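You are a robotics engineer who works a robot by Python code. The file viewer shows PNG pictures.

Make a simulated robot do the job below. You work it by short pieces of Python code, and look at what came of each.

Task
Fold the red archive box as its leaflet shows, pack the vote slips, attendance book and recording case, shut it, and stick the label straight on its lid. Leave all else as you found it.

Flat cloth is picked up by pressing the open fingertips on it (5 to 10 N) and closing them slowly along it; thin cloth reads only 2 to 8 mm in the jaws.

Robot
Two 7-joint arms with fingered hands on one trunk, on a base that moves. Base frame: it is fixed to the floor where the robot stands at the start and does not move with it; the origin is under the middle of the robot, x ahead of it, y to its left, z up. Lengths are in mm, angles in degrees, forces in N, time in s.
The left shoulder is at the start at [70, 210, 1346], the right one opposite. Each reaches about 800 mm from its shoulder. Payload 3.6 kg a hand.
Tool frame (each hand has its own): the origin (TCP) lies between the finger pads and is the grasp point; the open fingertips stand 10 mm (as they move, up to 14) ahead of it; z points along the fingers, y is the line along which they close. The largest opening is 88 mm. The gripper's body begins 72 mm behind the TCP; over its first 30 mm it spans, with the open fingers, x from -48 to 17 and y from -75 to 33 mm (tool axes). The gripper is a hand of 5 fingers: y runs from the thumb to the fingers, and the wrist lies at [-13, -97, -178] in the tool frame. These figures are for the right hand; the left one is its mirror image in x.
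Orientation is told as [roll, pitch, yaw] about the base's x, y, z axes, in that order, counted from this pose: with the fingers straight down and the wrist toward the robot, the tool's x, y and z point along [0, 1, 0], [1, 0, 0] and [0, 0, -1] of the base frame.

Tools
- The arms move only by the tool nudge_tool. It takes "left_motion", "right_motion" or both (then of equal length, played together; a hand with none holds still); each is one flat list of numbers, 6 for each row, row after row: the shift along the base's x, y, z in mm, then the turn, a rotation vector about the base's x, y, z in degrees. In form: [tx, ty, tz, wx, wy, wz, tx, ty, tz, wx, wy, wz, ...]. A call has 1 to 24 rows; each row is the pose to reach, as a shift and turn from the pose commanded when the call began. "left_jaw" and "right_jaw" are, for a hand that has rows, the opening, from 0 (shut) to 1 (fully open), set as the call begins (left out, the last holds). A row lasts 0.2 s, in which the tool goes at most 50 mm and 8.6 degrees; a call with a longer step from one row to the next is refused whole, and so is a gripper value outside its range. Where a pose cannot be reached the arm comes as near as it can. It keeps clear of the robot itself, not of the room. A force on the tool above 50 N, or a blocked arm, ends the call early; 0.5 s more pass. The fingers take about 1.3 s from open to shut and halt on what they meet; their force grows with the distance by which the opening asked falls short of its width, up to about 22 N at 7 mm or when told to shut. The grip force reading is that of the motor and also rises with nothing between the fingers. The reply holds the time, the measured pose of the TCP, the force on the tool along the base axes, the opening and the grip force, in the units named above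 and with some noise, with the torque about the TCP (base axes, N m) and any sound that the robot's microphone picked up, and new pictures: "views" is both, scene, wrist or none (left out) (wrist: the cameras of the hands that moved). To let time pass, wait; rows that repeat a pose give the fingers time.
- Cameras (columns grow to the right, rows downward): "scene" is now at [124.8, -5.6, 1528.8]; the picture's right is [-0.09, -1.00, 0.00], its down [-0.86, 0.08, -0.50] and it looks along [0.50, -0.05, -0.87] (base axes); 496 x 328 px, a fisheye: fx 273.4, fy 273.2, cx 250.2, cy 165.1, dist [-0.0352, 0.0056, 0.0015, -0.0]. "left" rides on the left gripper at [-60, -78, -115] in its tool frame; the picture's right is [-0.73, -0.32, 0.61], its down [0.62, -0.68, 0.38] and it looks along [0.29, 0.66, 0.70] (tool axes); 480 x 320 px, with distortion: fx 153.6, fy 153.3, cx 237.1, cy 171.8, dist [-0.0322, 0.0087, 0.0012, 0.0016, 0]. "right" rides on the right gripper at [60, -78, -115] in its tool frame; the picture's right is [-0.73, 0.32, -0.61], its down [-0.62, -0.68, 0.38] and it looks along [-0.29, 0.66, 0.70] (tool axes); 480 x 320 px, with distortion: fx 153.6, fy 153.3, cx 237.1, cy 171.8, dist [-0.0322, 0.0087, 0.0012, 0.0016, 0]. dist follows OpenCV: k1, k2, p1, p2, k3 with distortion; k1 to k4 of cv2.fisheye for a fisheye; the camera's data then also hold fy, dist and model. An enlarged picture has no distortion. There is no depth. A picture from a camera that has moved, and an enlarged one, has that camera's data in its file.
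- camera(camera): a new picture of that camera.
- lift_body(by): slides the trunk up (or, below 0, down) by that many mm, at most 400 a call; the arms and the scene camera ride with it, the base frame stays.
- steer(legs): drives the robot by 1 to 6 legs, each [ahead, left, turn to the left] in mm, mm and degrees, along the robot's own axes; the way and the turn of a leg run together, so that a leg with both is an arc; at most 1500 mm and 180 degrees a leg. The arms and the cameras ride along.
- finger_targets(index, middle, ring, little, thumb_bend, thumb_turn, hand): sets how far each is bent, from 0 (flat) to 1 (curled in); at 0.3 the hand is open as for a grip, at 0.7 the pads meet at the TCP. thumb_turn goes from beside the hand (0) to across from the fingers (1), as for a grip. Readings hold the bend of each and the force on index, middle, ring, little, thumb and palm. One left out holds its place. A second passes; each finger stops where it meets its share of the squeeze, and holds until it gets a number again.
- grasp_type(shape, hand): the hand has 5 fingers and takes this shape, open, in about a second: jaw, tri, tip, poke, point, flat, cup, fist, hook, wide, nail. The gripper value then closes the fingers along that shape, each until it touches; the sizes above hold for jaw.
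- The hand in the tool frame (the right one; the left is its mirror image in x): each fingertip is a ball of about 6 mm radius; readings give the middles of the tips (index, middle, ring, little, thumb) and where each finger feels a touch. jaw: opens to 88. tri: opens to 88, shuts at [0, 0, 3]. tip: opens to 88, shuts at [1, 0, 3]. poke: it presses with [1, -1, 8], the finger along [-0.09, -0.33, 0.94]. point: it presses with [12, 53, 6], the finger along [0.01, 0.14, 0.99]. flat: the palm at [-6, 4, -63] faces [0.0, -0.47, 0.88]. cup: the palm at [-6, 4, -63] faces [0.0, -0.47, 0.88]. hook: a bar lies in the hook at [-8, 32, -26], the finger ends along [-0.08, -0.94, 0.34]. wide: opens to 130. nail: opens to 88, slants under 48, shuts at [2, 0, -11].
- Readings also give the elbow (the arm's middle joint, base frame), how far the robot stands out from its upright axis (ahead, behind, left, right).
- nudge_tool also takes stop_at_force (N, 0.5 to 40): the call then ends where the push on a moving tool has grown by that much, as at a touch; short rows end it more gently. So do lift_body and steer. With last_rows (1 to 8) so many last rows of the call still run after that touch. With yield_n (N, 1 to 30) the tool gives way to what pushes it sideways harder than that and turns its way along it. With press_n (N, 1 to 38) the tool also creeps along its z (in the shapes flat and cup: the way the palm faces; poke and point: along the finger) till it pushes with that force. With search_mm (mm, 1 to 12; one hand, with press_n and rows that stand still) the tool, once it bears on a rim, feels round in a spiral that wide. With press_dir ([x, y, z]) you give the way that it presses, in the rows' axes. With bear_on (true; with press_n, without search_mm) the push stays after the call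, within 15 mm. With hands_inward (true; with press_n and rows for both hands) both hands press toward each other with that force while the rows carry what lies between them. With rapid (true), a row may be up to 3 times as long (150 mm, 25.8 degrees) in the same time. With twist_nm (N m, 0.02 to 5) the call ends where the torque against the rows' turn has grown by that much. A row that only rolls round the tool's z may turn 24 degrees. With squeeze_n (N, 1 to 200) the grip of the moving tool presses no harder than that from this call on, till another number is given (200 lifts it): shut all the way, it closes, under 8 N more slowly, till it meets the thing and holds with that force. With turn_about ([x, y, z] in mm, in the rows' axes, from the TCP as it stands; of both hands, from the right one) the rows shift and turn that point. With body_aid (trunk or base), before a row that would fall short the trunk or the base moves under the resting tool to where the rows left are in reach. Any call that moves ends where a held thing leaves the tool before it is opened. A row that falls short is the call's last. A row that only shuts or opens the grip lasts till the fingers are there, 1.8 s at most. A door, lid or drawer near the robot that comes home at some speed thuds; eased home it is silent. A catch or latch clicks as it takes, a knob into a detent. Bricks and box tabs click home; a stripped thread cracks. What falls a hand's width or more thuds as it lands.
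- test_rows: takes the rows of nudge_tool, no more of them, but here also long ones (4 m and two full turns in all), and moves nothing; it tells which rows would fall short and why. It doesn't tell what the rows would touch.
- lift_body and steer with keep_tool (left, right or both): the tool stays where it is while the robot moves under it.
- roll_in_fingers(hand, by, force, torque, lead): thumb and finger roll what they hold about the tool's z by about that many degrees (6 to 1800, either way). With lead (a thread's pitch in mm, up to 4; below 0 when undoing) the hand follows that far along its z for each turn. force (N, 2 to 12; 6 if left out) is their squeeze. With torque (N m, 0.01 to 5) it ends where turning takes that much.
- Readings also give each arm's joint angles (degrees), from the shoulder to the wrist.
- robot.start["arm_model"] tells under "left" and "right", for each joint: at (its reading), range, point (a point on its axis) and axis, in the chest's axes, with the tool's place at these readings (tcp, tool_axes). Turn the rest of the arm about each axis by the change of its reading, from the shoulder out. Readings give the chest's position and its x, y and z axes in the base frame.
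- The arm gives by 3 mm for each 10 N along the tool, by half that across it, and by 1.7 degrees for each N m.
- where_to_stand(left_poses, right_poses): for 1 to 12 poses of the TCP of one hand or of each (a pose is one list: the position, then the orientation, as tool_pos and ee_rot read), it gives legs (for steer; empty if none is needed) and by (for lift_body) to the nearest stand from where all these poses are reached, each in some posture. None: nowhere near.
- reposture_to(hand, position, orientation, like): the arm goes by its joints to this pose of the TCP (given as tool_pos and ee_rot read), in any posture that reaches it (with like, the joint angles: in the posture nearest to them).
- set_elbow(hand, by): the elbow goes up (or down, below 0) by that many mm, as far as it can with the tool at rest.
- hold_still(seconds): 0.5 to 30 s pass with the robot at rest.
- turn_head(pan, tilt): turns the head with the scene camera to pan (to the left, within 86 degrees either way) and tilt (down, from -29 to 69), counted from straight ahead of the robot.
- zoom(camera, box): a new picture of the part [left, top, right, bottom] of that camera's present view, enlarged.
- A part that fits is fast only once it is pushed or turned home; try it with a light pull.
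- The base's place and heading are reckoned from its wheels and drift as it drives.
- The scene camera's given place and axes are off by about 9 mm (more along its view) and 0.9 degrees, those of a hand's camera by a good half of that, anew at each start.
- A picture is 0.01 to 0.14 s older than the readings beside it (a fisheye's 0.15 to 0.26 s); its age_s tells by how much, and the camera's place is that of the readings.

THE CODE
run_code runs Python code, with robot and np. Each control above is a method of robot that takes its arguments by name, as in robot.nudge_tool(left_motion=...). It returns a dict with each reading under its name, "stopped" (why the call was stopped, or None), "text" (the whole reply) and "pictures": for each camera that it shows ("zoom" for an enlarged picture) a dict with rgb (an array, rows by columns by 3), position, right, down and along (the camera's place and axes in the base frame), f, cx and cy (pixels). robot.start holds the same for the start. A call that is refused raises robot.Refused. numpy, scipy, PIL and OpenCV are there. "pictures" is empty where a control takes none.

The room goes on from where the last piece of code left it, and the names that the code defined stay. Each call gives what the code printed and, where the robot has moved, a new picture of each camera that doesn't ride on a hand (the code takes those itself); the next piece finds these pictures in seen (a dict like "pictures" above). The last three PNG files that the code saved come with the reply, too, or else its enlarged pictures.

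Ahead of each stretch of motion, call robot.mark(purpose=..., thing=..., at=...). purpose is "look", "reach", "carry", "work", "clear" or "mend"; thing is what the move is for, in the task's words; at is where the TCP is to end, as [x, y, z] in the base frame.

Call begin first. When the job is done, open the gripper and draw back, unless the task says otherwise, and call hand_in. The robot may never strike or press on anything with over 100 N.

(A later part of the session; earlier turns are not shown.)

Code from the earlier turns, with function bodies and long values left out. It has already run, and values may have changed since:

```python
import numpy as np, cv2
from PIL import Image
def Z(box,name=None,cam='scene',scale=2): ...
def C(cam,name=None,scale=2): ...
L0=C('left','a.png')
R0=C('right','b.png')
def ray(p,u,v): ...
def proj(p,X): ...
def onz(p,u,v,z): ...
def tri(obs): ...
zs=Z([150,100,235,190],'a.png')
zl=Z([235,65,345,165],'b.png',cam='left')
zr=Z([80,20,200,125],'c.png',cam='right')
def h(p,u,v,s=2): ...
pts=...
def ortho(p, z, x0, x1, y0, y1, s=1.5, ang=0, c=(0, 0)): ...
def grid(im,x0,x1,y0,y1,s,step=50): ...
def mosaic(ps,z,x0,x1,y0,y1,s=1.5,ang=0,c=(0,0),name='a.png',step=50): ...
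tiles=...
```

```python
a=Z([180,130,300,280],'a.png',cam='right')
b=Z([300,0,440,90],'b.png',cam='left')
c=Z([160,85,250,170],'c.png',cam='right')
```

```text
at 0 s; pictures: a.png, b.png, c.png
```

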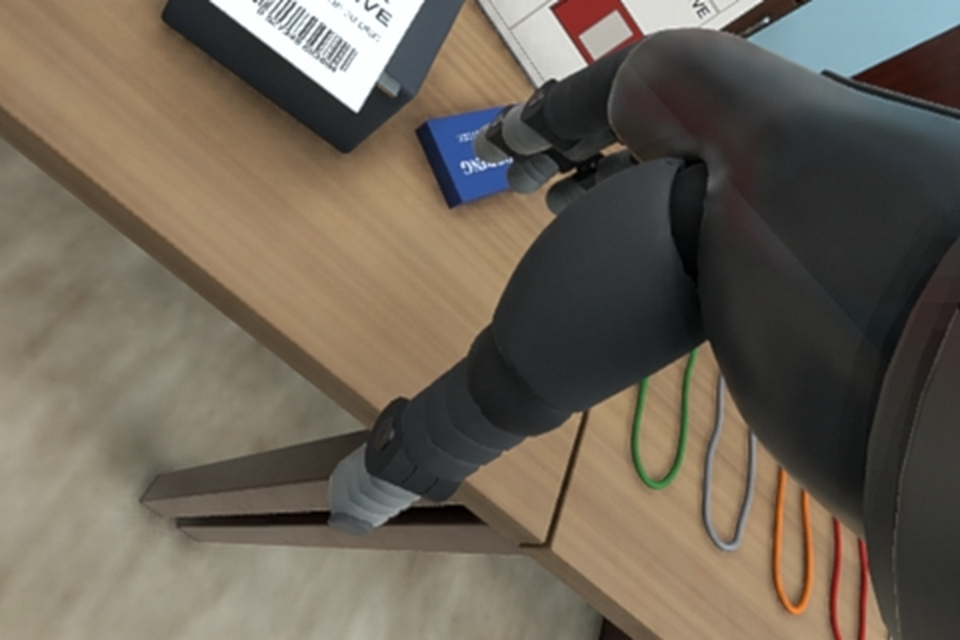

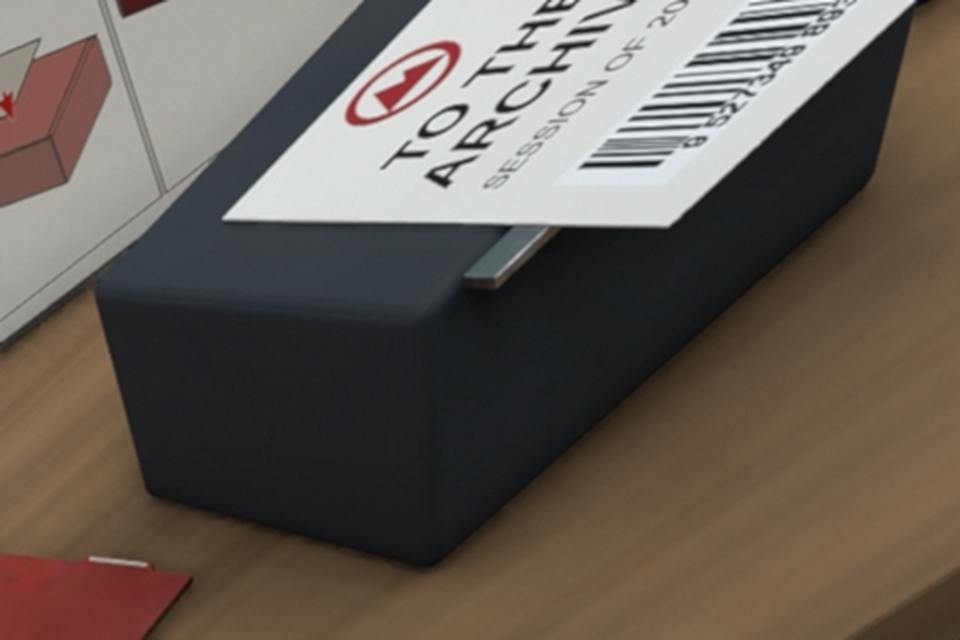

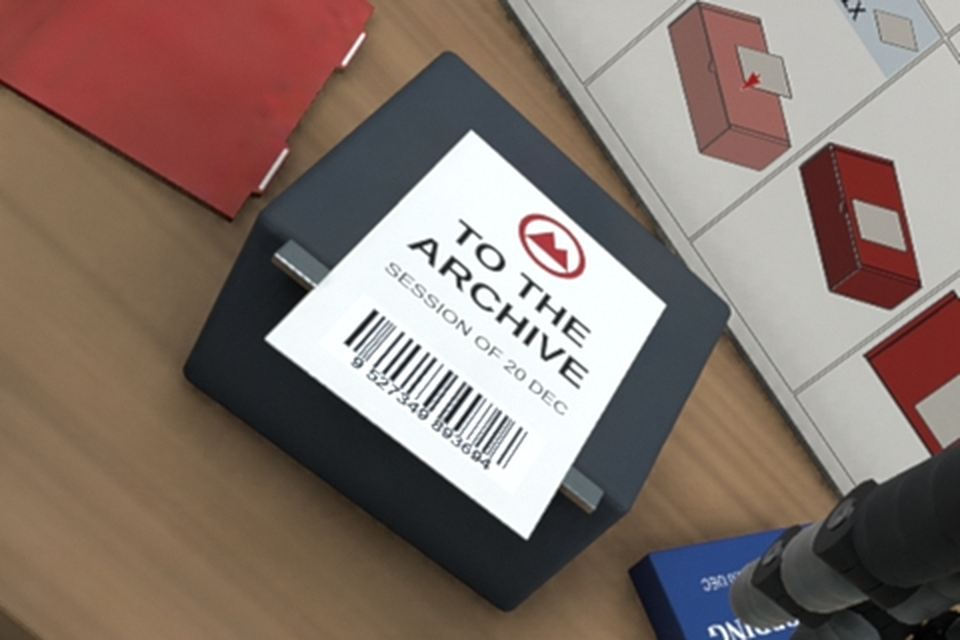

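```python
from scipy.spatial.transform import Rotation as Rot, Slerp
from scipy.optimize import least_squares
zl2,zr2=b,c
zs2=Z([215,100,315,175],'a.png')
AM=robot.start['arm_model']
R0m=np.array([[0,1,0],[1,0,0],[0,0,-1.]]).T   # columns tool x,y,z in base
def RPY(r,p,y): return Rot.from_euler('xyz',[r,p,y],degrees=True).as_matrix()@R0m
def toRPY(R): return Rot.from_matrix(R@R0m.T).as_euler('xyz',degrees=True)
def rv(v): return Rot.from_rotvec(np.radians(v)).as_matrix()
def fk(hand,q,pts=False):
    m=AM[hand]; R=np.eye(3); t=np.zeros(3); P=[]
    for i in range(7):
        a=np.array(m['axis'][i]); a=a/np.linalg.norm(a); p=np.array(m['point'][i])
        P.append(R@p+t)
        Ri=cv2.Rodrigues(a*np.radians(q[i]-m['at'][i]))[0]
        t=R@(p-Ri@p)+t; R=R@Ri
    T=R@np.array(m['tcp'])+t; RT=R@np.array(m['tool_axes']).T
    return (T,RT,np.array(P)) if pts else (T,RT)
def ik(hand,pos,R,chest,q0=None,w=0.02):
    cp,cR=chest
    pl=cR.T@(np.array(pos)-cp); Rl=cR.T@R
    m=AM[hand]; rg=np.array(m['range'],float)
    if q0 is None: q0=np.array(m['at'])
    q0=np.clip(q0,rg[:,0]+2.1,rg[:,1]-2.1)
    def f(q):
        T,RT=fk(hand,q)
        return np.r_[T-pl,3*np.degrees(cv2.Rodrigues(RT@Rl.T)[0].ravel()),w*(q-q0)]
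    s=least_squares(f,q0,bounds=(rg[:,0]+2,rg[:,1]-2),max_nfev=60)
    T,RT,P=fk(hand,s.x,True)
    return s.x,np.linalg.norm(s.fun[:3]),np.linalg.norm(s.fun[3:6])/3,(cR@P.T).T+cp
ST=dict(robot.start)
def chest_of(s): return np.array(s['chest position']),np.array(s['chest axes']).T
print(ik('left',ST['left_tool_pos'],RPY(*ST['left_ee_rot']),chest_of(ST)))
print(robot.start['text'][:300])
```

```text
(array([-11.8,  37. ,  -6.8, 119.9,  19.7, -65. ,  24.9]), np.float64(2.7019129526678625e-05), np.float64(0.0), array([[  69.4,  142.5, 1345.8],
       [  69.4,  210.4, 1345.8],
       [  54.4,  265.8, 1273.8],
       [  47.1,  392.1, 1097.9],
       [ 141.9,  370.2, 1088.5],
       [ 322.3,  294.5, 1119. ],
       [ 355.3,  294.6, 1075. ]]))
clock: 0.0
left_tool_pos: [418.6, 282.0, 940.9]
left_ee_rot: [0.0, 0.2, 0.0]
left_ft_force: [-0.1, -0.3, -0.1]
left_torque: [0.03, -0.01, -0.01]
left_gripper_width: 87.8
left_finger_force: 0.0
left_shape: jaw
left_bend: [0.3, 0.3, 0.3, 0.3, 0.3, 0.97]
left_finger forces: [0.0, 0.0, 0.0, 0.0, 0.0, 0.
at 0 s; pictures: a.png
```

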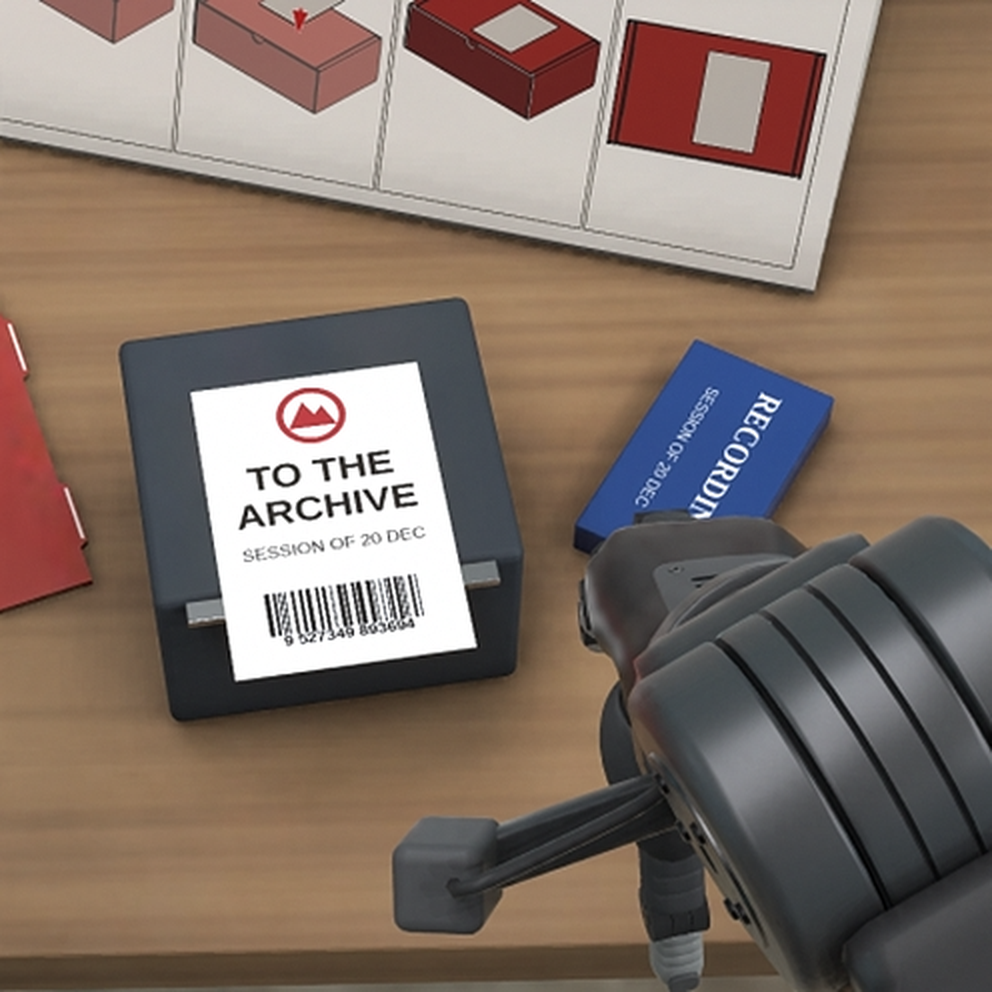

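```python
pts2={'label FL':[(234,681),(668,226),(264,342)],
'label BL':[(191,392),(223,218),(471,130)],
'label FR':[(476,647),None,(529,540)],
'label BR':[(418,362),None,(667,304)],
'disp FL bot':[(175,720),(432,567),(186,380)],
'rec BL top':[None,None,None],
'rec FL top':[(574,528),None,(651,556)],
}
for k,v in pts2.items():
    o=[h(p,*x) for p,x in zip((zs2,zl2,zr2),v) if x]
    if len(o)>1: print(k,tri(o))
for n,(u,v) in {'FL':(234,681),'BL':(191,392),'FR':(476,647),'BR':(418,362)}.items(): print(n,onz(*h(zs2,u,v),857))
zi=Z([98,62,164,100],'a.png')
```

```text
label FL (array([543.2,  -4. , 852.9]), [7.8, 5.0, 6.9])
label BL (array([656.1,   2.7, 853. ]), [8.0, 3.3, 7.4])
label FR (array([557.5, -79.6, 845.5]), [7.2, 7.2])
label BR (array([662.9, -71.9, 854.1]), [7.9, 7.9])
disp FL bot (array([577.1,  17.2, 776.9]), [8.7, 5.9, 7.5])
rec FL top (array([ 654. , -129.7,  770.2]), [7.0, 7.0])
FL [544.6 -11.  857. ]
BL [655.9  -4.9 857. ]
FR [550.  -85.5 857. ]
BR [661.5 -79.5 857. ]
at 0 s; pictures: a.png
```

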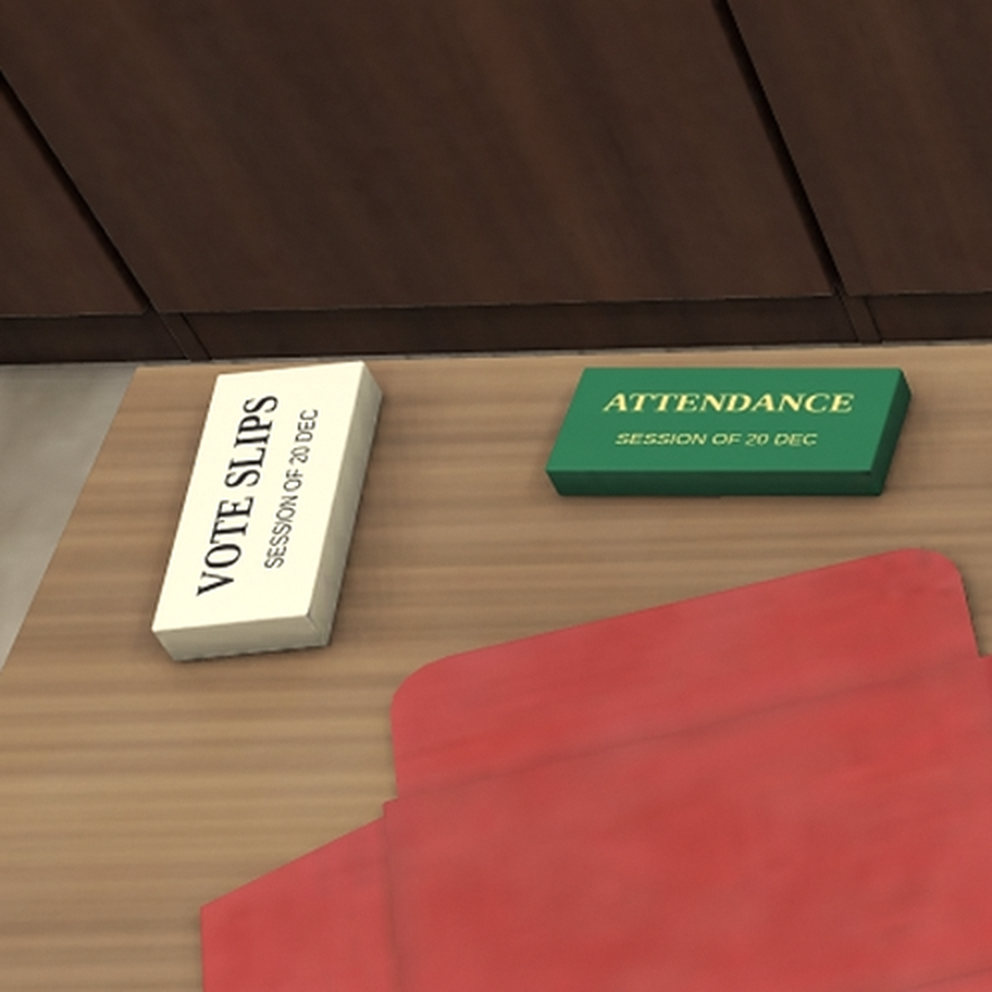

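```python
FLAT={'right':np.array([-9,88,-17.]),'left':np.array([9,88,-17.])}
def pose_tip(tip_tool,P,rpy):
    R=RPY(*rpy); return np.array(P,float)-R@tip_tool,R
keys=[('L1','left',FLAT['left'],(315,105,6),(0,0,-50)),('L1b','left',FLAT['left'],(230,167,6),(0,0,-80)),('L2','left',FLAT['left'],(45,90,55),(0,0,-90)),('L3','left',FLAT['left'],(-140,70,-15),(0,-10,-50)),
('R1','right',np.zeros(3),(20,-30,10),(0,0,10)),('L4','left',FLAT['left'],(-62,230,-12),(0,-15,-20)),('L6','left',np.zeros(3),(0,110,30),(0,0,-90)),('L7','left',np.zeros(3),(0,110,150),(0,0,-90))]
for D in (400,450,500):
  for Hs in (1150,1230,1310):
    ch=(np.array([-D,0,Hs-778.]),np.eye(3)); s=''
    for n,hd,tt,P,rpy in keys:
        pos,R=pose_tip(tt,P,rpy)
        q,e,a,PP=ik(hd,pos,R,ch)
        rg=np.array(AM[hd]['range']); mg=np.minimum(q-rg[:,0],rg[:,1]-q)
        s+=f' {n}:{e:.0f}/{a:.0f}/m{mg.min():.0f}j{mg.argmin()+1}'
    print(D,Hs,s)
ze=Z([55,165,335,200],'a.png')
```

```text
400 1150  L1:0/0/m14j6 L1b:0/0/m2j6 L2:0/0/m2j6 L3:0/0/m6j4 R1:0/0/m2j6 L4:0/0/m9j1 L6:0/0/m2j6 L7:0/0/m2j6
400 1230  L1:2/1/m10j4 L1b:9/3/m9j4 L2:0/0/m2j6 L3:0/0/m23j4 R1:0/0/m11j6 L4:0/0/m19j1 L6:0/0/m2j6 L7:0/0/m2j6
400 1310  L1:28/7/m9j4 L1b:30/10/m9j4 L2:0/0/m2j6 L3:0/0/m41j1 R1:0/0/m26j6 L4:0/0/m30j1 L6:0/0/m8j6 L7:0/0/m2j6
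450 1150  L1:8/3/m9j4 L1b:15/5/m9j4 L2:0/0/m2j6 L3:0/0/m9j4 R1:0/0/m2j6 L4:0/0/m16j4 L6:0/0/m2j6 L7:0/0/m2j6
450 1230  L1:27/8/m9j4 L1b:30/10/m9j4 L2:0/0/m2j6 L3:0/0/m26j4 R1:0/0/m12j6 L4:0/0/m29j1 L6:0/0/m2j6 L7:0/0/m2j6
450 1310  L1:58/12/m9j4 L1b:54/16/m9j4 L2:0/0/m2j6 L3:0/0/m46j4 R1:0/0/m24j2 L4:0/0/m39j1 L6:0/0/m6j6 L7:0/0/m2j6
500 1150  L1:34/10/m9j4 L1b:36/13/m9j4 L2:0/0/m2j6 L3:0/0/m14j4 R1:0/0/m2j6 L4:0/0/m21j4 L6:0/0/m2j6 L7:0/0/m2j6
500 1230  L1:57/14/m9j4 L1b:53/17/m9j4 L2:0/0/m2j6 L3:0/0/m31j4 R1:0/0/m15j6 L4:0/0/m38j4 L6:0/0/m2j6 L7:0/0/m2j6
500 1310  L1:90/17/m9j4 L1b:80/22/m9j4 L2:0/0/m2j6 L3:0/0/m50j4 R1:0/0/m22j2 L4:0/0/m48j1 L6:0/0/m4j6 L7:0/0/m2j6
at 0 s; pictures: a.png
```

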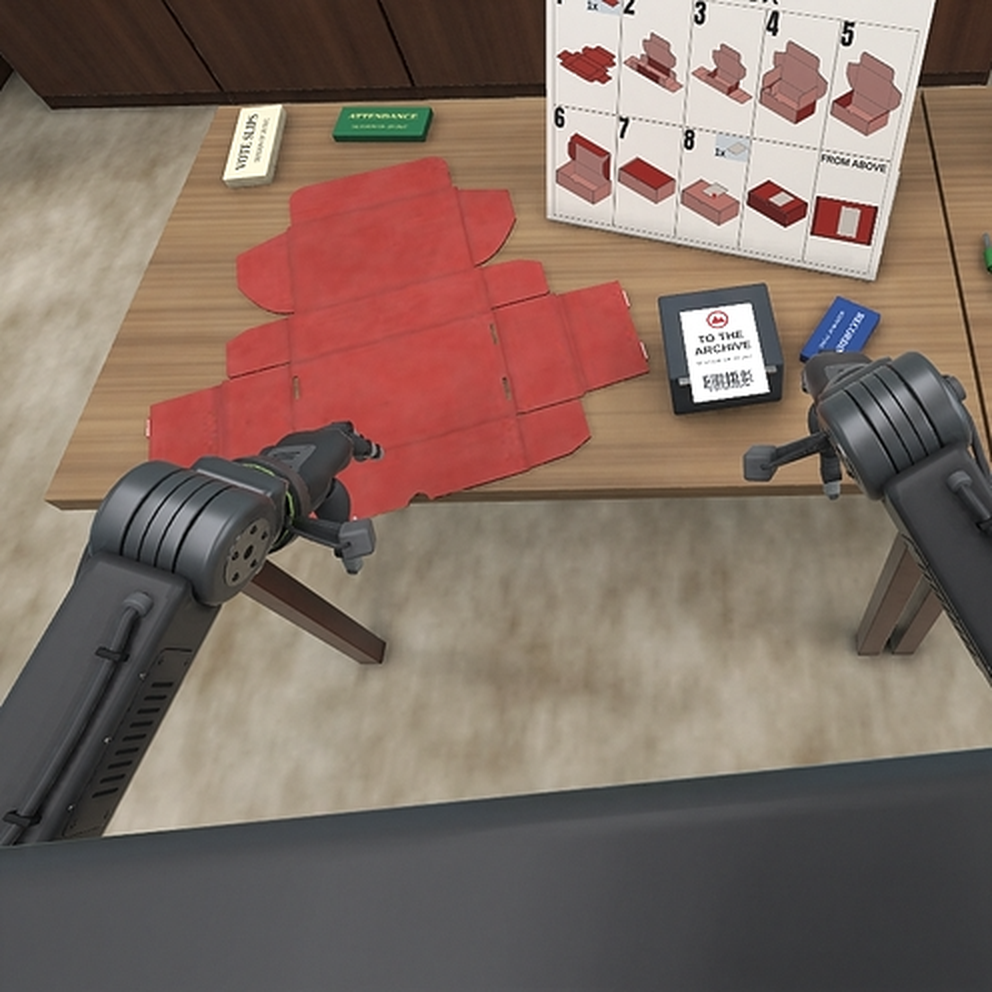

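```python
A_=onz(*h(ze,47,501),776);B_=onz(*h(ze,800,484),776); print(A_,B_,np.degrees(np.arctan2(*(A_-B_)[:2])))
print(onz(*h(ze,218,107),776),onz(*h(ze,540,98),776))
print('legs',onz(*h(ze,383,662),0),onz(*h(ze,360,664),0),onz(*h(ze,858,654),0))
print('base',onz(*h(L0,845,560),250),onz(*h(L0,940,525),250),onz(*h(R0,200,600),250),onz(*h(R0,30,540),250))
```

```text
[538.1 651.1 776. ] [ 486.9 -113.5  776. ] 3.8340216422844207
[1136.2  609.6  776. ] [1114.5  166.5  776. ]
legs [565.8 598.8   0. ] [566.  640.9   0. ] [ 499.  -284.8    0. ]
base [230.9 147.6 250. ] [232.2  24.1 250. ] [ 244.1 -121.9  250. ] [241.9 128.1 250. ]
at 0 s; pictures: none, as the robot has not moved
```

```python
def upd(r):
    global ST
    ST.update({k:v for k,v in r.items() if k not in('pictures',)}); return r
def show(r=None,hands=('left','right')):
    r=r or ST
    print('t',r.get('clock'),'stopped:',r.get('stopped'))
    for hd in hands:
        if hd+'_tool_pos' in r:
            print(' ',hd,r[hd+'_tool_pos'],r[hd+'_ee_rot'],'F',r.get(hd+'_ft_force'),'w',r.get(hd+'_gripper_width'),'ff',r.get(hd+'_finger forces'))
robot.mark(purpose='reach',thing='red archive box (flat blank)',at=[618,227,852])
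r=upd(robot.steer(legs=[[172,365,-3.6]])); print(r['text'])
S1=r['pictures']['scene']
r=upd(robot.lift_body(by=-95)); show(); print(r['robot x, y, heading'],r['chest position'])
```

```text
clock: 3.0
left_tool_pos: [614.9, 614.2, 940.2]
left_ee_rot: [-0.1, 0.2, -3.4]
left_ft_force: [0.3, -0.7, -0.5]
left_torque: [-0.04, 0.03, 0.03]
left_gripper_width: 87.8
left_finger_force: 0.0
left_shape: jaw
left_bend: [0.3, 0.3, 0.3, 0.3, 0.3, 0.97]
left_finger forces: [0.0, 0.1, 0.1, 0.0, 0.1, 0.1]
left_fingertips: [[-4.2, 49.2, 2.4], [9.7, 50.4, 3.2], [23.5, 50.2, -0.2], [36.1, 48.4, -16.8], [0.1, -49.2, 0.5]]
left_joint angles: [-12.3, 37.1, -6.7, 120.5, 19.6, -64.9, 25.3]
left_elbow: [250.2, 745.8, 1098.1]
right_tool_pos: [612.0, 230.8, 953.2]
right_ee_rot: [-0.2, 0.2, -3.6]
right_ft_force: [-0.6, 0.2, -0.1]
right_torque: [-0.05, -0.01, -0.02]
right_gripper_width: 87.4
right_finger_force: 0.1
right_shape: jaw
right_bend: [0.3, 0.3, 0.3, 0.3, 0.3, 0.97]
right_finger forces: [0.0, 0.1, 0.0, 0.1, 0.0, 0.1]
right_fingertips: [[4.9, 49.6, 1.2], [-9.1, 49.4, 3.1], [-23.1, 50.1, -0.2], [-36.3, 47.6, -15.4], [0.0, -50.2, 1.4]]
right_joint angles: [-0.6, 7.7, -24.4, 118.0, -9.1, -80.8, 25.4]
right_elbow: [257.8, 112.3, 1039.5]
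trunk travel left (down, up): [-882.0, 58.0]
robot x, y, heading: [178.6, 357.7, -3.8]
stands out: [504.0, 267.0, 469.0, 300.0]
chest position: [182.6, 359.1, 1345.5]
chest axes: [[0.9981, -0.061, -0.0019], [0.061, 0.9981, -0.0017], [0.002, 0.0016, 1.0]]
head pan, tilt: [-5.3, 60.0]
t 4.7 stopped: None
  left [614.9, 613.0, 845.5] [-0.1, 0.1, -3.4] F [-0.4, -0.5, 0.5] w 87.8 ff [0.0, 0.0, 0.0, 0.0, 0.0, 0.1]
  right [612.0, 227.9, 859.5] [-0.1, 0.1, -3.6] F [-0.2, 0.8, -0.7] w 87.4 ff [0.0, 0.1, 0.0, 0.1, 0.1, 0.0]
[178.6, 357.6, -3.8] [182.0, 357.4, 1249.9]
at 5 s; pictures: scene
```

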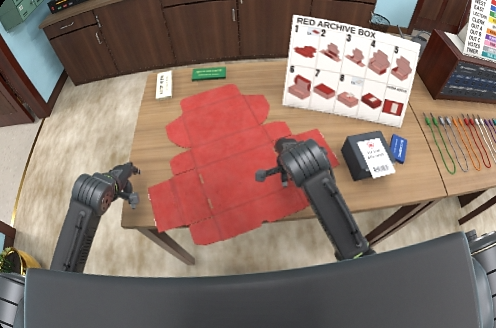

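```python
def tool(hd,s=None):
    s=s or ST; return np.array(s[hd+'_tool_pos'],float),RPY(*s[hd+'_ee_rot'])
def tips(hd,s=None):
    s=s or ST; T,R=tool(hd,s); return np.array(s[hd+'_fingertips'])@R.T+T
s1=Z([140,90,320,255],'a.png')
L1=C('left','b.png'); R1=C('right','c.png')
ST1=dict(ST)
for hd in('left','right'): print(hd,tips(hd))
```

```text
left [[663.8 605.9 843. ]
 [665.8 619.7 842.2]
 [666.4 633.5 845.6]
 [665.4 646.2 862.2]
 [565.8 616.  845.1]]
right [[661.8 229.7 858.2]
 [660.7 215.7 856.3]
 [660.6 201.7 859.7]
 [657.3 188.7 874.9]
 [561.9 231.  858.2]]
at 5 s; pictures: a.png, b.png, c.png
```

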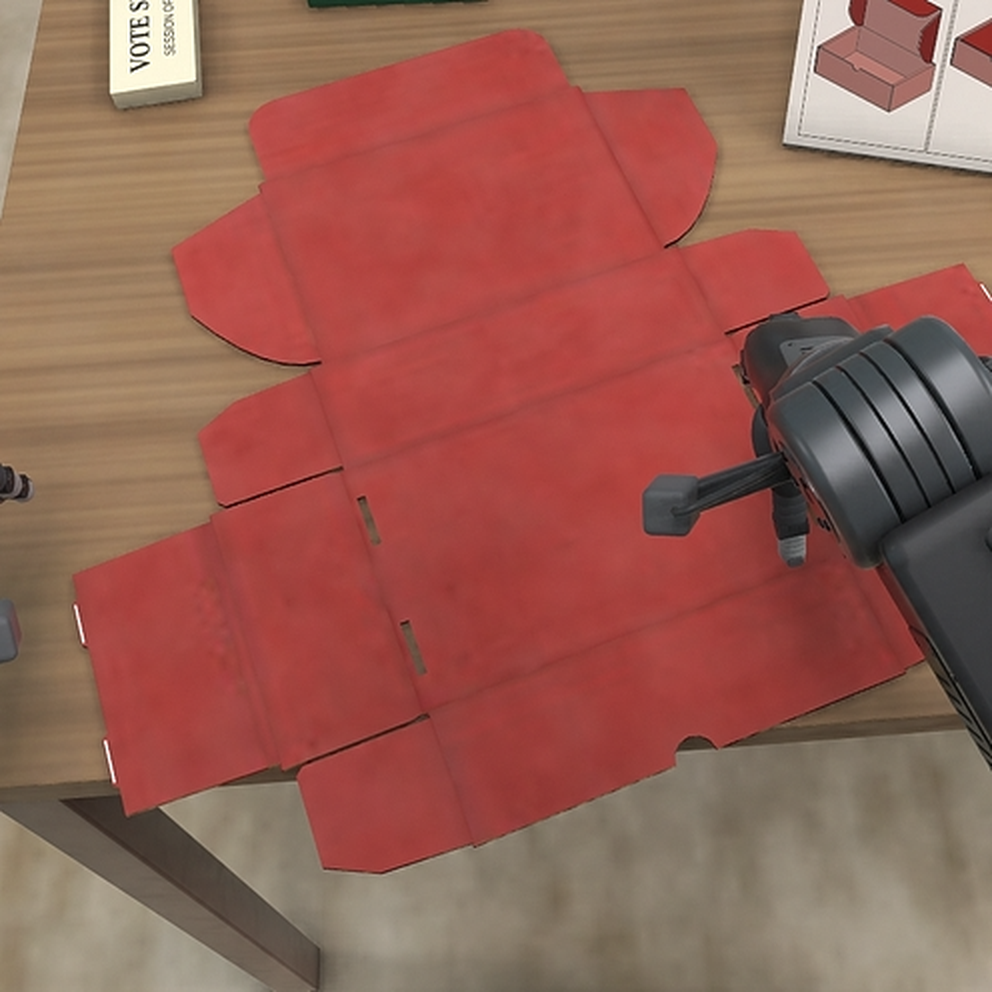

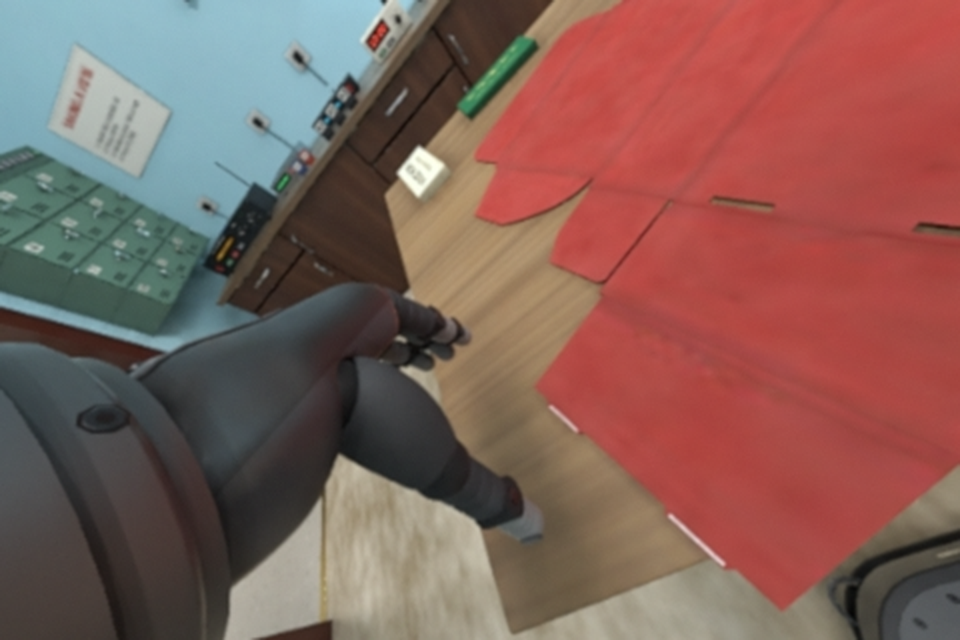

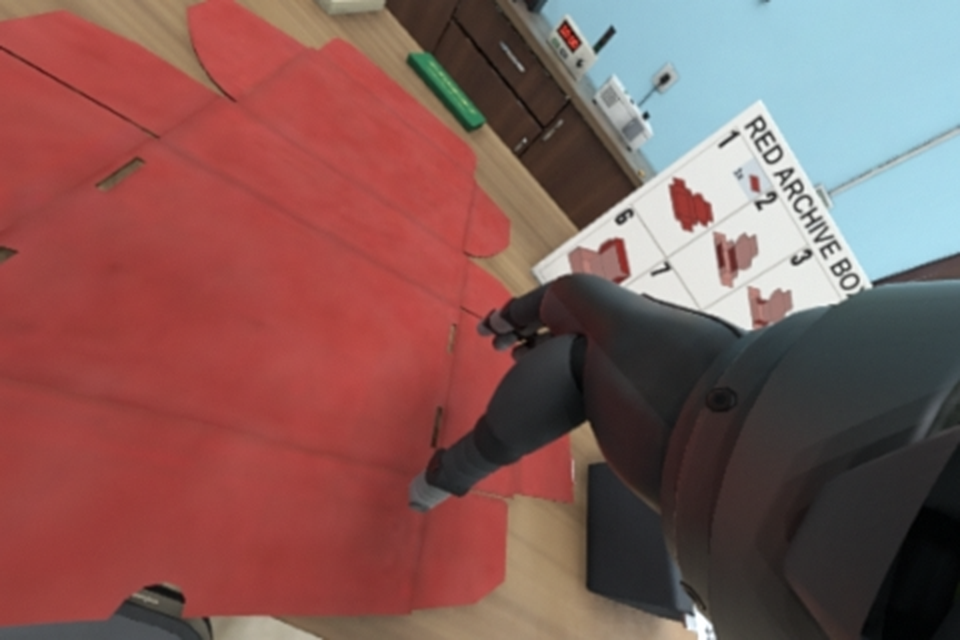

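```python
def overlay(p,P,name,scale=2,lines=None,rad=None):
    im=np.array(Image.fromarray(p['rgb']).resize((p['rgb'].shape[1]*scale,p['rgb'].shape[0]*scale),Image.LANCZOS))
    if P is not None and len(P):
        uv=(proj(p,P)+.5)*scale-.5
        for X,(u,v) in zip(np.atleast_2d(P),uv):
            if abs(u)<5000 and abs(v)<5000:
                cv2.circle(im,(int(round(u)),int(round(v))),2,(0,255,0),-1)
                if rad: cv2.circle(im,(int(round(u)),int(round(v))),int(rad*p['f']*scale/((X-p['position'])@p['along'])),(0,255,0),1)
    for l in lines or []:
        l=np.array(l); l=np.concatenate([np.linspace(a,b,8) for a,b in zip(l[:-1],l[1:])])
        if np.min((l-p['position'])@p['along'])<5: continue
        uv=(proj(p,l)+.5)*scale-.5
        cv2.polylines(im,[np.round(uv*8).astype(np.int32)],False,(0,255,255),1,cv2.LINE_AA,3)
    Image.fromarray(im).save(name)
f1=Z([105,155,160,215]); overlay(f1,tips('left'),'a.png',rad=6)
f2=Z([185,140,300,285],cam='left'); overlay(f2,tips('left'),'b.png',rad=6)
f3=Z([180,135,295,275],cam='right'); overlay(f3,tips('right'),'c.png',rad=6)
```

```text
at 5 s; pictures: a.png, b.png, c.png
```

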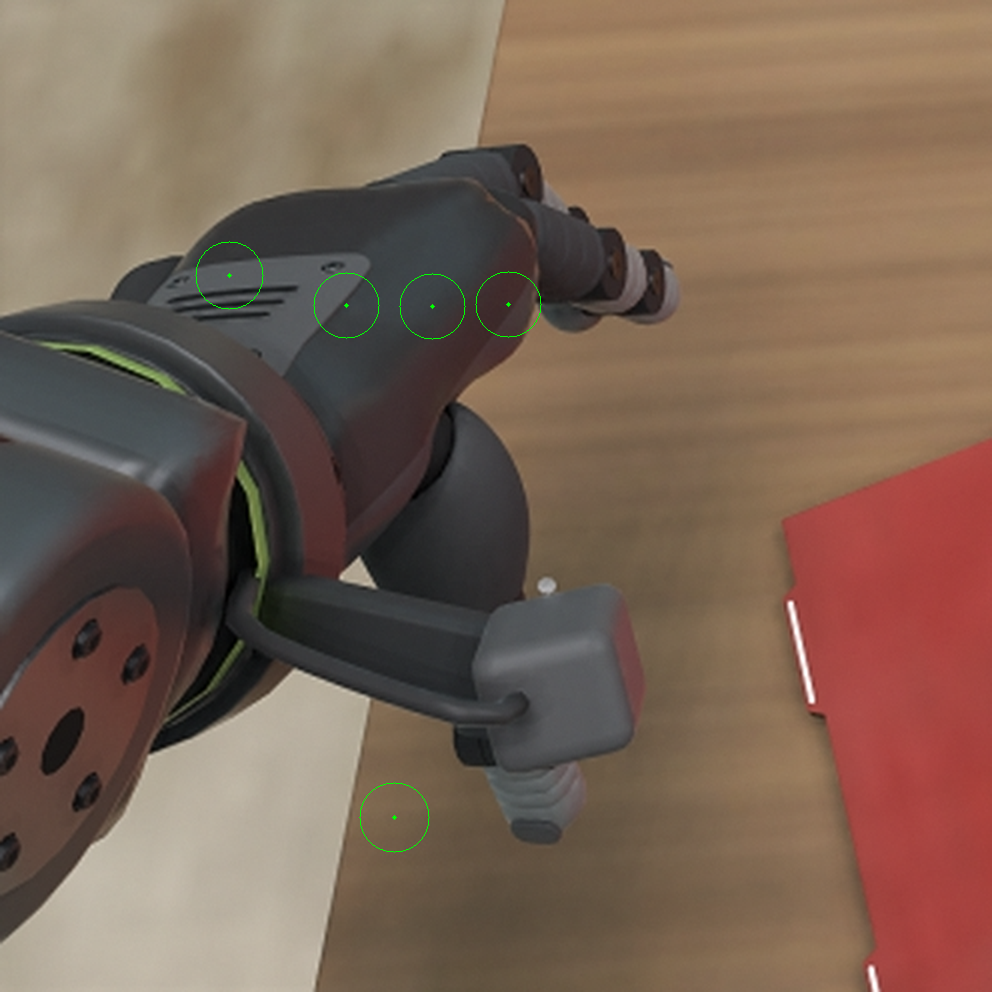

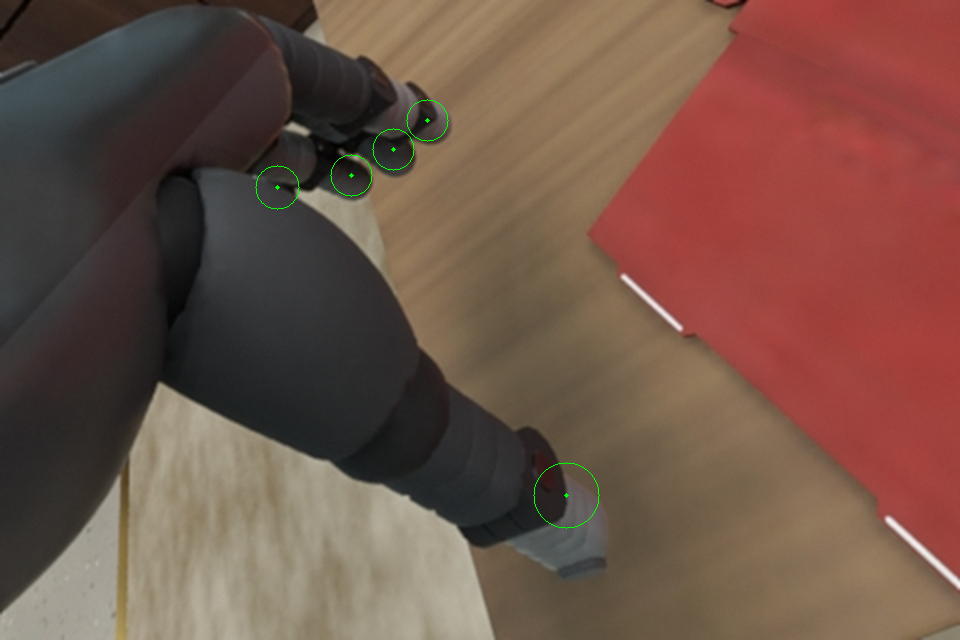

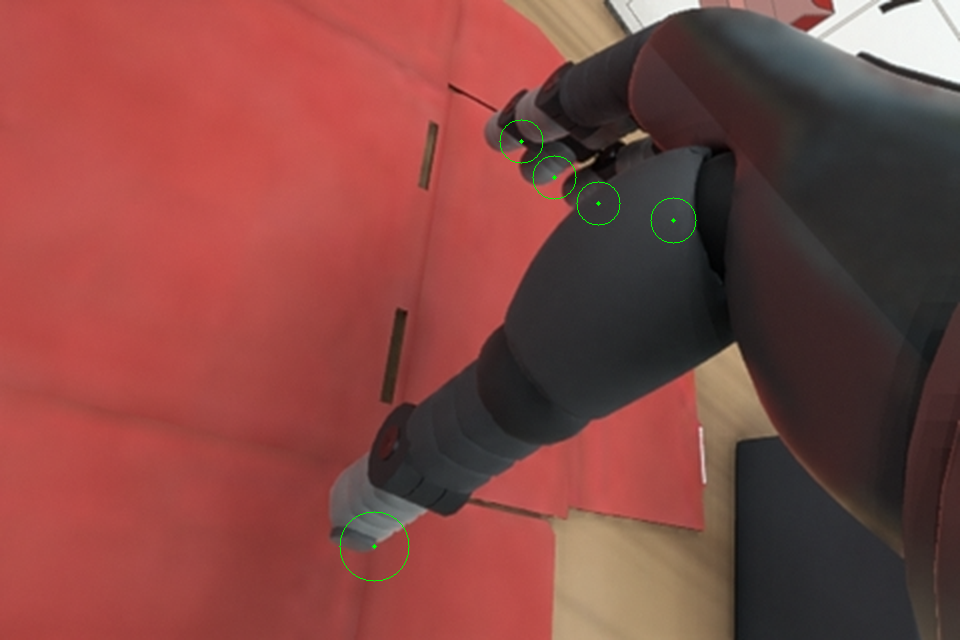

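```python
CAL={'scene':np.zeros(6),'left':np.zeros(6),'right':np.zeros(6)}
def corr(p,d):
    M=np.array([p['right'],p['down'],p['along']]).T
    q=dict(p); q['position']=np.array(p['position'])+M@d[:3]
    M2=M@cv2.Rodrigues(np.radians(d[3:]))[0]
    q['right'],q['down'],q['along']=M2.T
    return q
OBS=[]  # (cam,pic,stance,name or xyz,u,v,sigma_mm)
for k,v in pts.items():
    for cam,p,x in zip(('scene','left','right'),(zs,zl,zr),v): OBS.append((cam,p,0,k,*h(p,*x)[1:],0.6))
def addobs(cam,p,st,d,sg=0.6):
    for k,x in d.items(): OBS.append((cam,p,st,k,*h(p,*x)[1:],sg))
addobs('scene',s1,1,{'Lslot far':(369,521),'Lslot near':(413,648),'Lin far':(73,575),'Lin near':(128,816),'base BL':(342,468),'base FL':(428,715),'Lwing far':(172,251),'lid FL':(260,186),'lid FR':(581,88),'Rwing far':(684,89),'base BR':(725,333),'back ear corner':(795,232),'inner far corner':(963,264),'front corner':(903,672),'Lear':(198,436),'Lwing slit':(321,362)})
addobs('left',L1,1,{'Lslot far':(743,204),'Lin far':(537,386),'Lin near':(783,609),'base BL':(669,201),'Lwing far':(475,215),'lid FL':(476,158),'Lear':(551,262),'Lwing slit':(591,180)},0.9)
addobs('right',R1,1,{'Lslot far':(120,174),'base BL':(159,137),'Lwing slit':(236,101),'front corner':(411,612),'ear corner':(504,584)},0.9)
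addobs('right',f3,1,{'slot far':(428,155),'slot near':(394,355),'base BR':(449,86),'inner near corner':(703,530)})
addobs('left',f2,1,{'Lin far':(588,233)})
addobs('scene',f1,1,{'Lin far':(782,521)})
tl,tr=tips('left',ST1),tips('right',ST1)
def addknown(cam,p,X,uv,sg): OBS.append((cam,p,1,np.array(X),*h(p,*uv)[1:],sg))
addknown('scene',f1,tl[0],(648,290),1); addknown('scene',f1,tl[4],(548,797),1.5); addknown('scene',s1,tr[4],(792,548),1.5)
for X,uv in zip(tl,[(429,122),(393,153),(349,177)]): addknown('left',f2,X,uv,0.7)
addknown('left',f2,tl[4],(574,530),2)
for X,uv in zip(tr,[(506,130),(541,163),(584,190)]): addknown('right',f3,X,uv,0.7)
addknown('right',f3,tr[4],(364,505),2)
def bundle(zprior=None,verbose=True):
    names=sorted({o[3] for o in OBS if isinstance(o[3],str)})
    x0=np.zeros(18+3+1+2*len(names)); x0[21]=778
    for i,n in enumerate(names):
        o=[o for o in OBS if isinstance(o[3],str) and o[3]==n][0]; x0[22+2*i:24+2*i]=onz(o[1],o[4],o[5],778)[:2]
    ci={'scene':0,'left':6,'right':12}
    def res(x):
        out=[]
        for cam,p,st,k,u,v,sg in OBS:
            q=corr(p,x[ci[cam]:ci[cam]+6])
            if isinstance(k,str):
                i=names.index(k); X=np.array([x[22+2*i],x[23+2*i],x[21]])
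                if st==0: X=rv([0,0,x[20]])@(X-[180,357,0])+[180+x[18],357+x[19],0]
            else: X=k
            d=np.linalg.norm(X-q['position'])
            out+=list((proj(q,X)[0]-[u,v])*d/q['f']/sg)
        out+=list(x[0:6]/[5,5,8,.6,.6,.6])+list(x[6:12]/[3,3,4,.35,.35,.35])+list(x[12:18]/[3,3,4,.35,.35,.35])+list(x[18:21]/[10,10,1])
        if zprior: out.append((x[21]-zprior)/0.3)
        return np.array(out)
    s=least_squares(res,x0,loss='soft_l1',f_scale=2)
    x=s.x
    for c in ci: CAL[c]=x[ci[c]:ci[c]+6].copy()
    if verbose:
        print({c:np.round(v,2).tolist() for c,v in CAL.items()},'drift',x[18:21],'z',x[21])
        r=s.fun[:2*len(OBS)].reshape(-1,2); print('rms',np.sqrt((r**2).mean()))
        for o,e in zip(OBS,r):
            if np.abs(e).max()>2: print(o[0],o[2],o[3],e)
    return {n:np.array([x[22+2*i],x[23+2*i],x[21]]) for i,n in enumerate(names)}
PT=bundle()
for k,v in PT.items(): print(k,v)
```

```text
{'scene': [-1.61, -3.99, -19.68, -0.7, -0.94, 0.56], 'left': [1.4, -1.54, 2.13, -0.05, -0.6, -0.6], 'right': [3.2, 3.2, -10.02, -0.07, -0.27, -0.11]} drift [1.6 6.1 0.2] z 783.5078836787607
rms 2.916607580881213
left 0 front corner [-0.2 -2.2]
left 1 lid FL [31.1 12.9]
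right 1 ear corner [-0.2 -3.5]
right 1 [661.8 229.7 858.2] [ 2. -0.]
Lear [718.7 533.2 783.5]
Lin far [642.3 599.9 783.5]
Lin near [507.6 568.4 783.5]
Lslot far [648.  441.1 783.5]
Lslot near [571.8 423.1 783.5]
Lwing far [853.9 548.4 783.5]
Lwing slit [757.5 462.8 783.5]
Rwing far [931.2 216.  783.5]
back ear corner [803.2 169.7 783.5]
base BL [685.2 454.2 783.5]
base BR [737.4 226.2 783.5]
base FL [534.6 418.6 783.5]
base FR [587.5 191.5 783.5]
ear corner [551.4 111.7 783.5]
front corner [518.8 175.9 783.5]
inner far corner [763.3  76.5 783.5]
inner near corner [629.   45.4 783.5]
lid FL [896.8 493.3 783.5]
lid FR [943.5 282.3 783.5]
slot far [699.7 222.  783.5]
slot near [622.5 204.2 783.5]
at 5 s; pictures: none, as the robot has not moved
```

```python
OBS=[o for o in OBS if not(isinstance(o[3],str) and o[3]=='lid FL' and o[0]=='left')]
PT=bundle()
_Z=Z
def Zc(box,name=None,cam='scene',scale=2): return corr(_Z(box,name,cam,scale),CAL[cam])
def Cc(cam,name=None,scale=2): return corr(C(cam,name,scale),CAL[cam])
t1=[Zc(b) for b in ([110,50,460,260],[120,150,230,255],[210,150,320,255],[140,60,250,165],[220,70,340,175],[320,110,430,215])]
o=mosaic(t1,PT['Lear'][2]-1,430,1150,-150,700,s=1.3)
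print({k:PT[k] for k in('base BL','base BR','base FL','base FR')})
```

```text
{'scene': [-1.61, -2.35, -20.36, -0.54, -0.92, 0.55], 'left': [1.64, -1.3, 2.84, -0.01, -0.71, -0.64], 'right': [3.07, 3.45, -8.9, -0.01, -0.2, -0.07]} drift [2.3 6.8 0.2] z 781.9992519419372
rms 0.8469882410025151
left 0 front corner [-0.2 -2.4]
left 1 Lwing far [2.3 1.4]
right 1 ear corner [-0.1 -3.3]
{'base BL': array([686.7, 454.3, 782. ]), 'base BR': array([739.2, 225.4, 782. ]), 'base FL': array([535.4, 418.5, 782. ]), 'base FR': array([588.5, 190.7, 782. ])}
at 5 s; pictures: a.png
```

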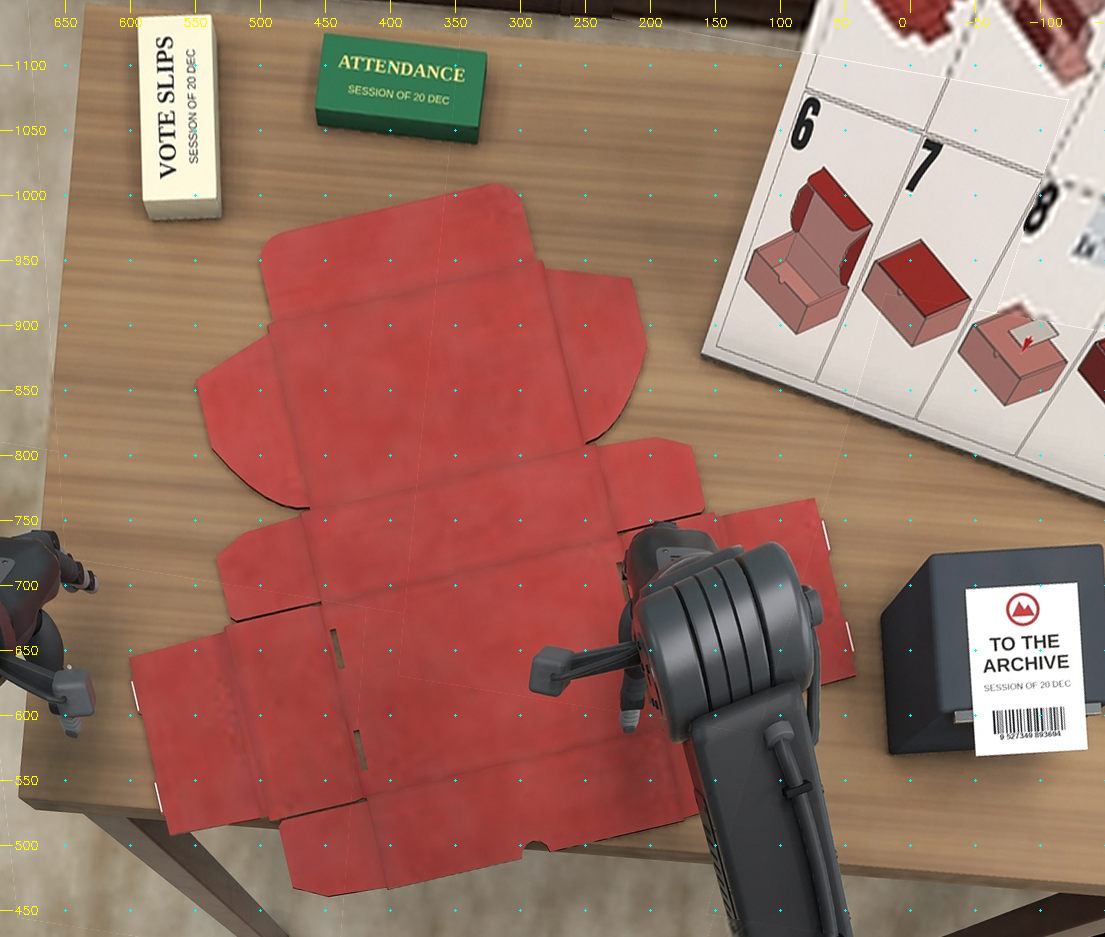

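```python
from scipy.interpolate import PchipInterpolator
def rvec(R): return np.degrees(Rot.from_matrix(R).as_rotvec())
def dense(start,wps,tip=np.zeros(3),n=200):
    """smooth path of a tool-fixed point through waypoints (pos of that point, R)"""
    P=[start[0]+start[1]@tip]+[np.array(w[0],float) for w in wps]; Rs=[start[1]]+[w[1] for w in wps]
    d=[0]
    for i in range(1,len(P)): d.append(d[-1]+max(np.linalg.norm(P[i]-P[i-1])/45,np.linalg.norm(rvec(Rs[i]@Rs[i-1].T))/7.5,1e-3))
    s=np.linspace(0,d[-1],n)
    PP=PchipInterpolator(d,np.array(P))(s); RR=Slerp(d,Rot.from_matrix(Rs))(s).as_matrix()
    return PP-np.einsum('nij,j->ni',RR,tip),RR
def cost(PP,RR,v,w):
    dp=np.linalg.norm(np.diff(PP,axis=0),axis=1); dr=np.degrees((Rot.from_matrix(RR[1:])*Rot.from_matrix(RR[:-1]).inv()).magnitude())
    return np.r_[0,np.cumsum(np.maximum(np.maximum(dp/v,dr/w),1e-9))]
def ease(N):
    if N<=2: return np.arange(1,N+1)/N
    wt=np.ones(N); wt[0]=.55; wt[-1]=.45
    if N>6: wt[-2]=.8
    return np.cumsum(wt)/wt.sum()
def sample(PP,RR,c,N):
    t=np.interp(ease(N)*c[-1],c,np.arange(len(c)))
    P=np.stack([np.interp(t,np.arange(len(c)),PP[:,i]) for i in range(3)],1)
    R=Slerp(np.arange(len(c)),Rot.from_matrix(RR))(np.clip(t,0,len(c)-1)).as_matrix()
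    return list(zip(P,R))
def torows(start,poses): return [float(x) for P,R in poses for x in np.r_[P-start[0],rvec(R@start[1].T)]]
def plan(left=None,right=None,v=42,w=7.8,ltip=np.zeros(3),rtip=np.zeros(3),N=None):
    D={}
    for hd,wp,tp in(('left',left,ltip),('right',right,rtip)):
        if wp is not None:
            st=tool(hd); PP,RR=dense(st,wp,np.array(tp,float)); D[hd]=(st,PP,RR,cost(PP,RR,v,w))
    if N is None:
        cm=max(d[3][-1] for d in D.values()); N=1
        while np.max(np.diff(np.r_[0,ease(N)]))*cm>1.0001: N+=1
    return {hd:(d[0],sample(d[1],d[2],d[3],N)) for hd,d in D.items()},N
def test(**k):
    pl,N=plan(**k); r=robot.test_rows(**{hd+'_motion':torows(st,ps[:24] if N<=24 else [ps[i] for i in np.linspace(0,N-1,24).astype(int)]) for hd,(st,ps) in pl.items()}); print(N,'rows:',r['text'][:600]); return r
def go(left=None,right=None,v=42,w=7.8,ltip=np.zeros(3),rtip=np.zeros(3),N=None,hold=0,quiet=False,**kw):
    pl,N=plan(left,right,v,w,ltip,rtip,N)
    pl={hd:(st,ps+[ps[-1]]*hold) for hd,(st,ps) in pl.items()}; N+=hold
    i=0; base={hd:st for hd,(st,ps) in pl.items()}
    while i<N:
        a={hd+'_motion':torows(base[hd],ps[i:i+24]) for hd,(st,ps) in pl.items()}
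        r=upd(robot.nudge_tool(**a,**kw))
        if r['stopped']: break
        base={hd:ps[min(i+24,N)-1] for hd,(st,ps) in pl.items()}; i+=24
    if not quiet:
        show(r,tuple(pl))
        ex=[l for l in r['text'].split('\n') if not any(l.startswith(k) for k in('left_','right_','clock','trunk travel','robot x','stands out','chest','head pan'))]
        if ex: print('  ',' | '.join(ex))
    return r
BOX=dict(c=np.mean([PT[k][:2] for k in('base BL','base BR','base FL','base FR')],0),a=13.0,z=779.)
def B(X,Y,Zz): return np.r_[BOX['c'],BOX['z']]+rv([0,0,BOX['a']])@np.array([X,Y,Zz],float)
def BR(r,p,y): return RPY(r,p,y+BOX['a'])
def toB(P): return (np.array(P,float)-np.r_[BOX['c'],BOX['z']])@rv([0,0,BOX['a']])
print(BOX)
wr=[(B(33,-35,45),BR(0,0,0)),(B(33,-35,22),BR(0,0,0))]
wl=[((480,600,860),RPY(0,-3,-25)),((350,570,850),RPY(0,-8,-50))]
test(left=wl,right=wr)
```

```text
{'c': array([637.4, 322.2]), 'a': 13.0, 'z': 779.0}
8 rows: every row is in reach
left fingertips at the last pose, as now bent (base frame): [[376.0, 529.0, 856.0], [388.0, 537.0, 855.0], [398.0, 546.0, 858.0], [405.0, 558.0, 874.0], [317.0, 607.0, 843.0]]
right fingertips at the last pose, as now bent (base frame): [[723.0, 313.0, 799.0], [727.0, 299.0, 798.0], [730.0, 285.0, 801.0], [731.0, 272.0, 817.0], [628.0, 285.0, 800.0]]
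at 5 s; pictures: scene
```

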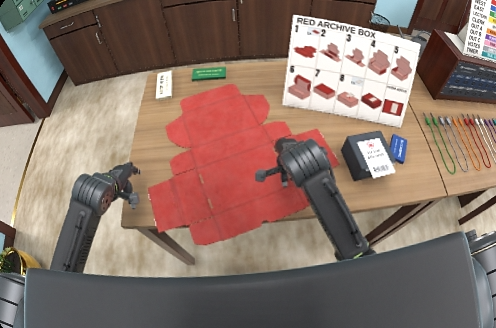

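```python
robot.mark(purpose='reach',thing='red archive box (base of the blank)',at=B(33,-35,12).tolist())
go(left=wl,right=wr,right_jaw=0.7)
r=go(right=[(B(33,-35,2),BR(0,0,0))],v=4,stop_at_force=5)
print(tips('right'))
```

```text
t 7.0 stopped: None
  left [349.5, 570.8, 849.1] [0.2, -7.8, -50.3] F [0.5, 0.4, -0.5] w 87.8 ff [0.0, 0.1, 0.1, 0.0, 0.1, 0.1]
  right [674.8, 295.5, 798.4] [0.2, 0.2, 12.9] F [0.9, 0.1, -1.2] w 60.4 ff [0.1, 0.0, 0.1, 0.0, 0.0, 0.0]
   left joints allow a turn about the tool's z of: [120.0, -30.0] | right joints allow a turn about the tool's z of: [40.0, -120.0]
t 8.5 stopped: stopped in row 5 (right hand): the force on the tool changed by as much as was asked; the commanded pose now lies on the row's line, as far along as the tool got
  right [678.5, 296.4, 792.1] [0.1, -0.4, 12.9] F [-0.5, 0.7, 2.6] w 59.6 ff [0.0, 2.5, 0.0, 0.0, 0.1, 0.0]
   right joints allow a turn about the tool's z of: [40.0, -120.0] | stopped in row 5 (right hand): the force on the tool changed by as much as was asked; the commanded pose now lies on the row's line, as far along as the tool got
[[713.1 309.6 789.9]
 [715.8 295.5 789.4]
 [720.5 283.1 791.7]
 [724.9 270.3 804.3]
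 [640.9 288.4 789.7]]
at 9 s; pictures: scene
```

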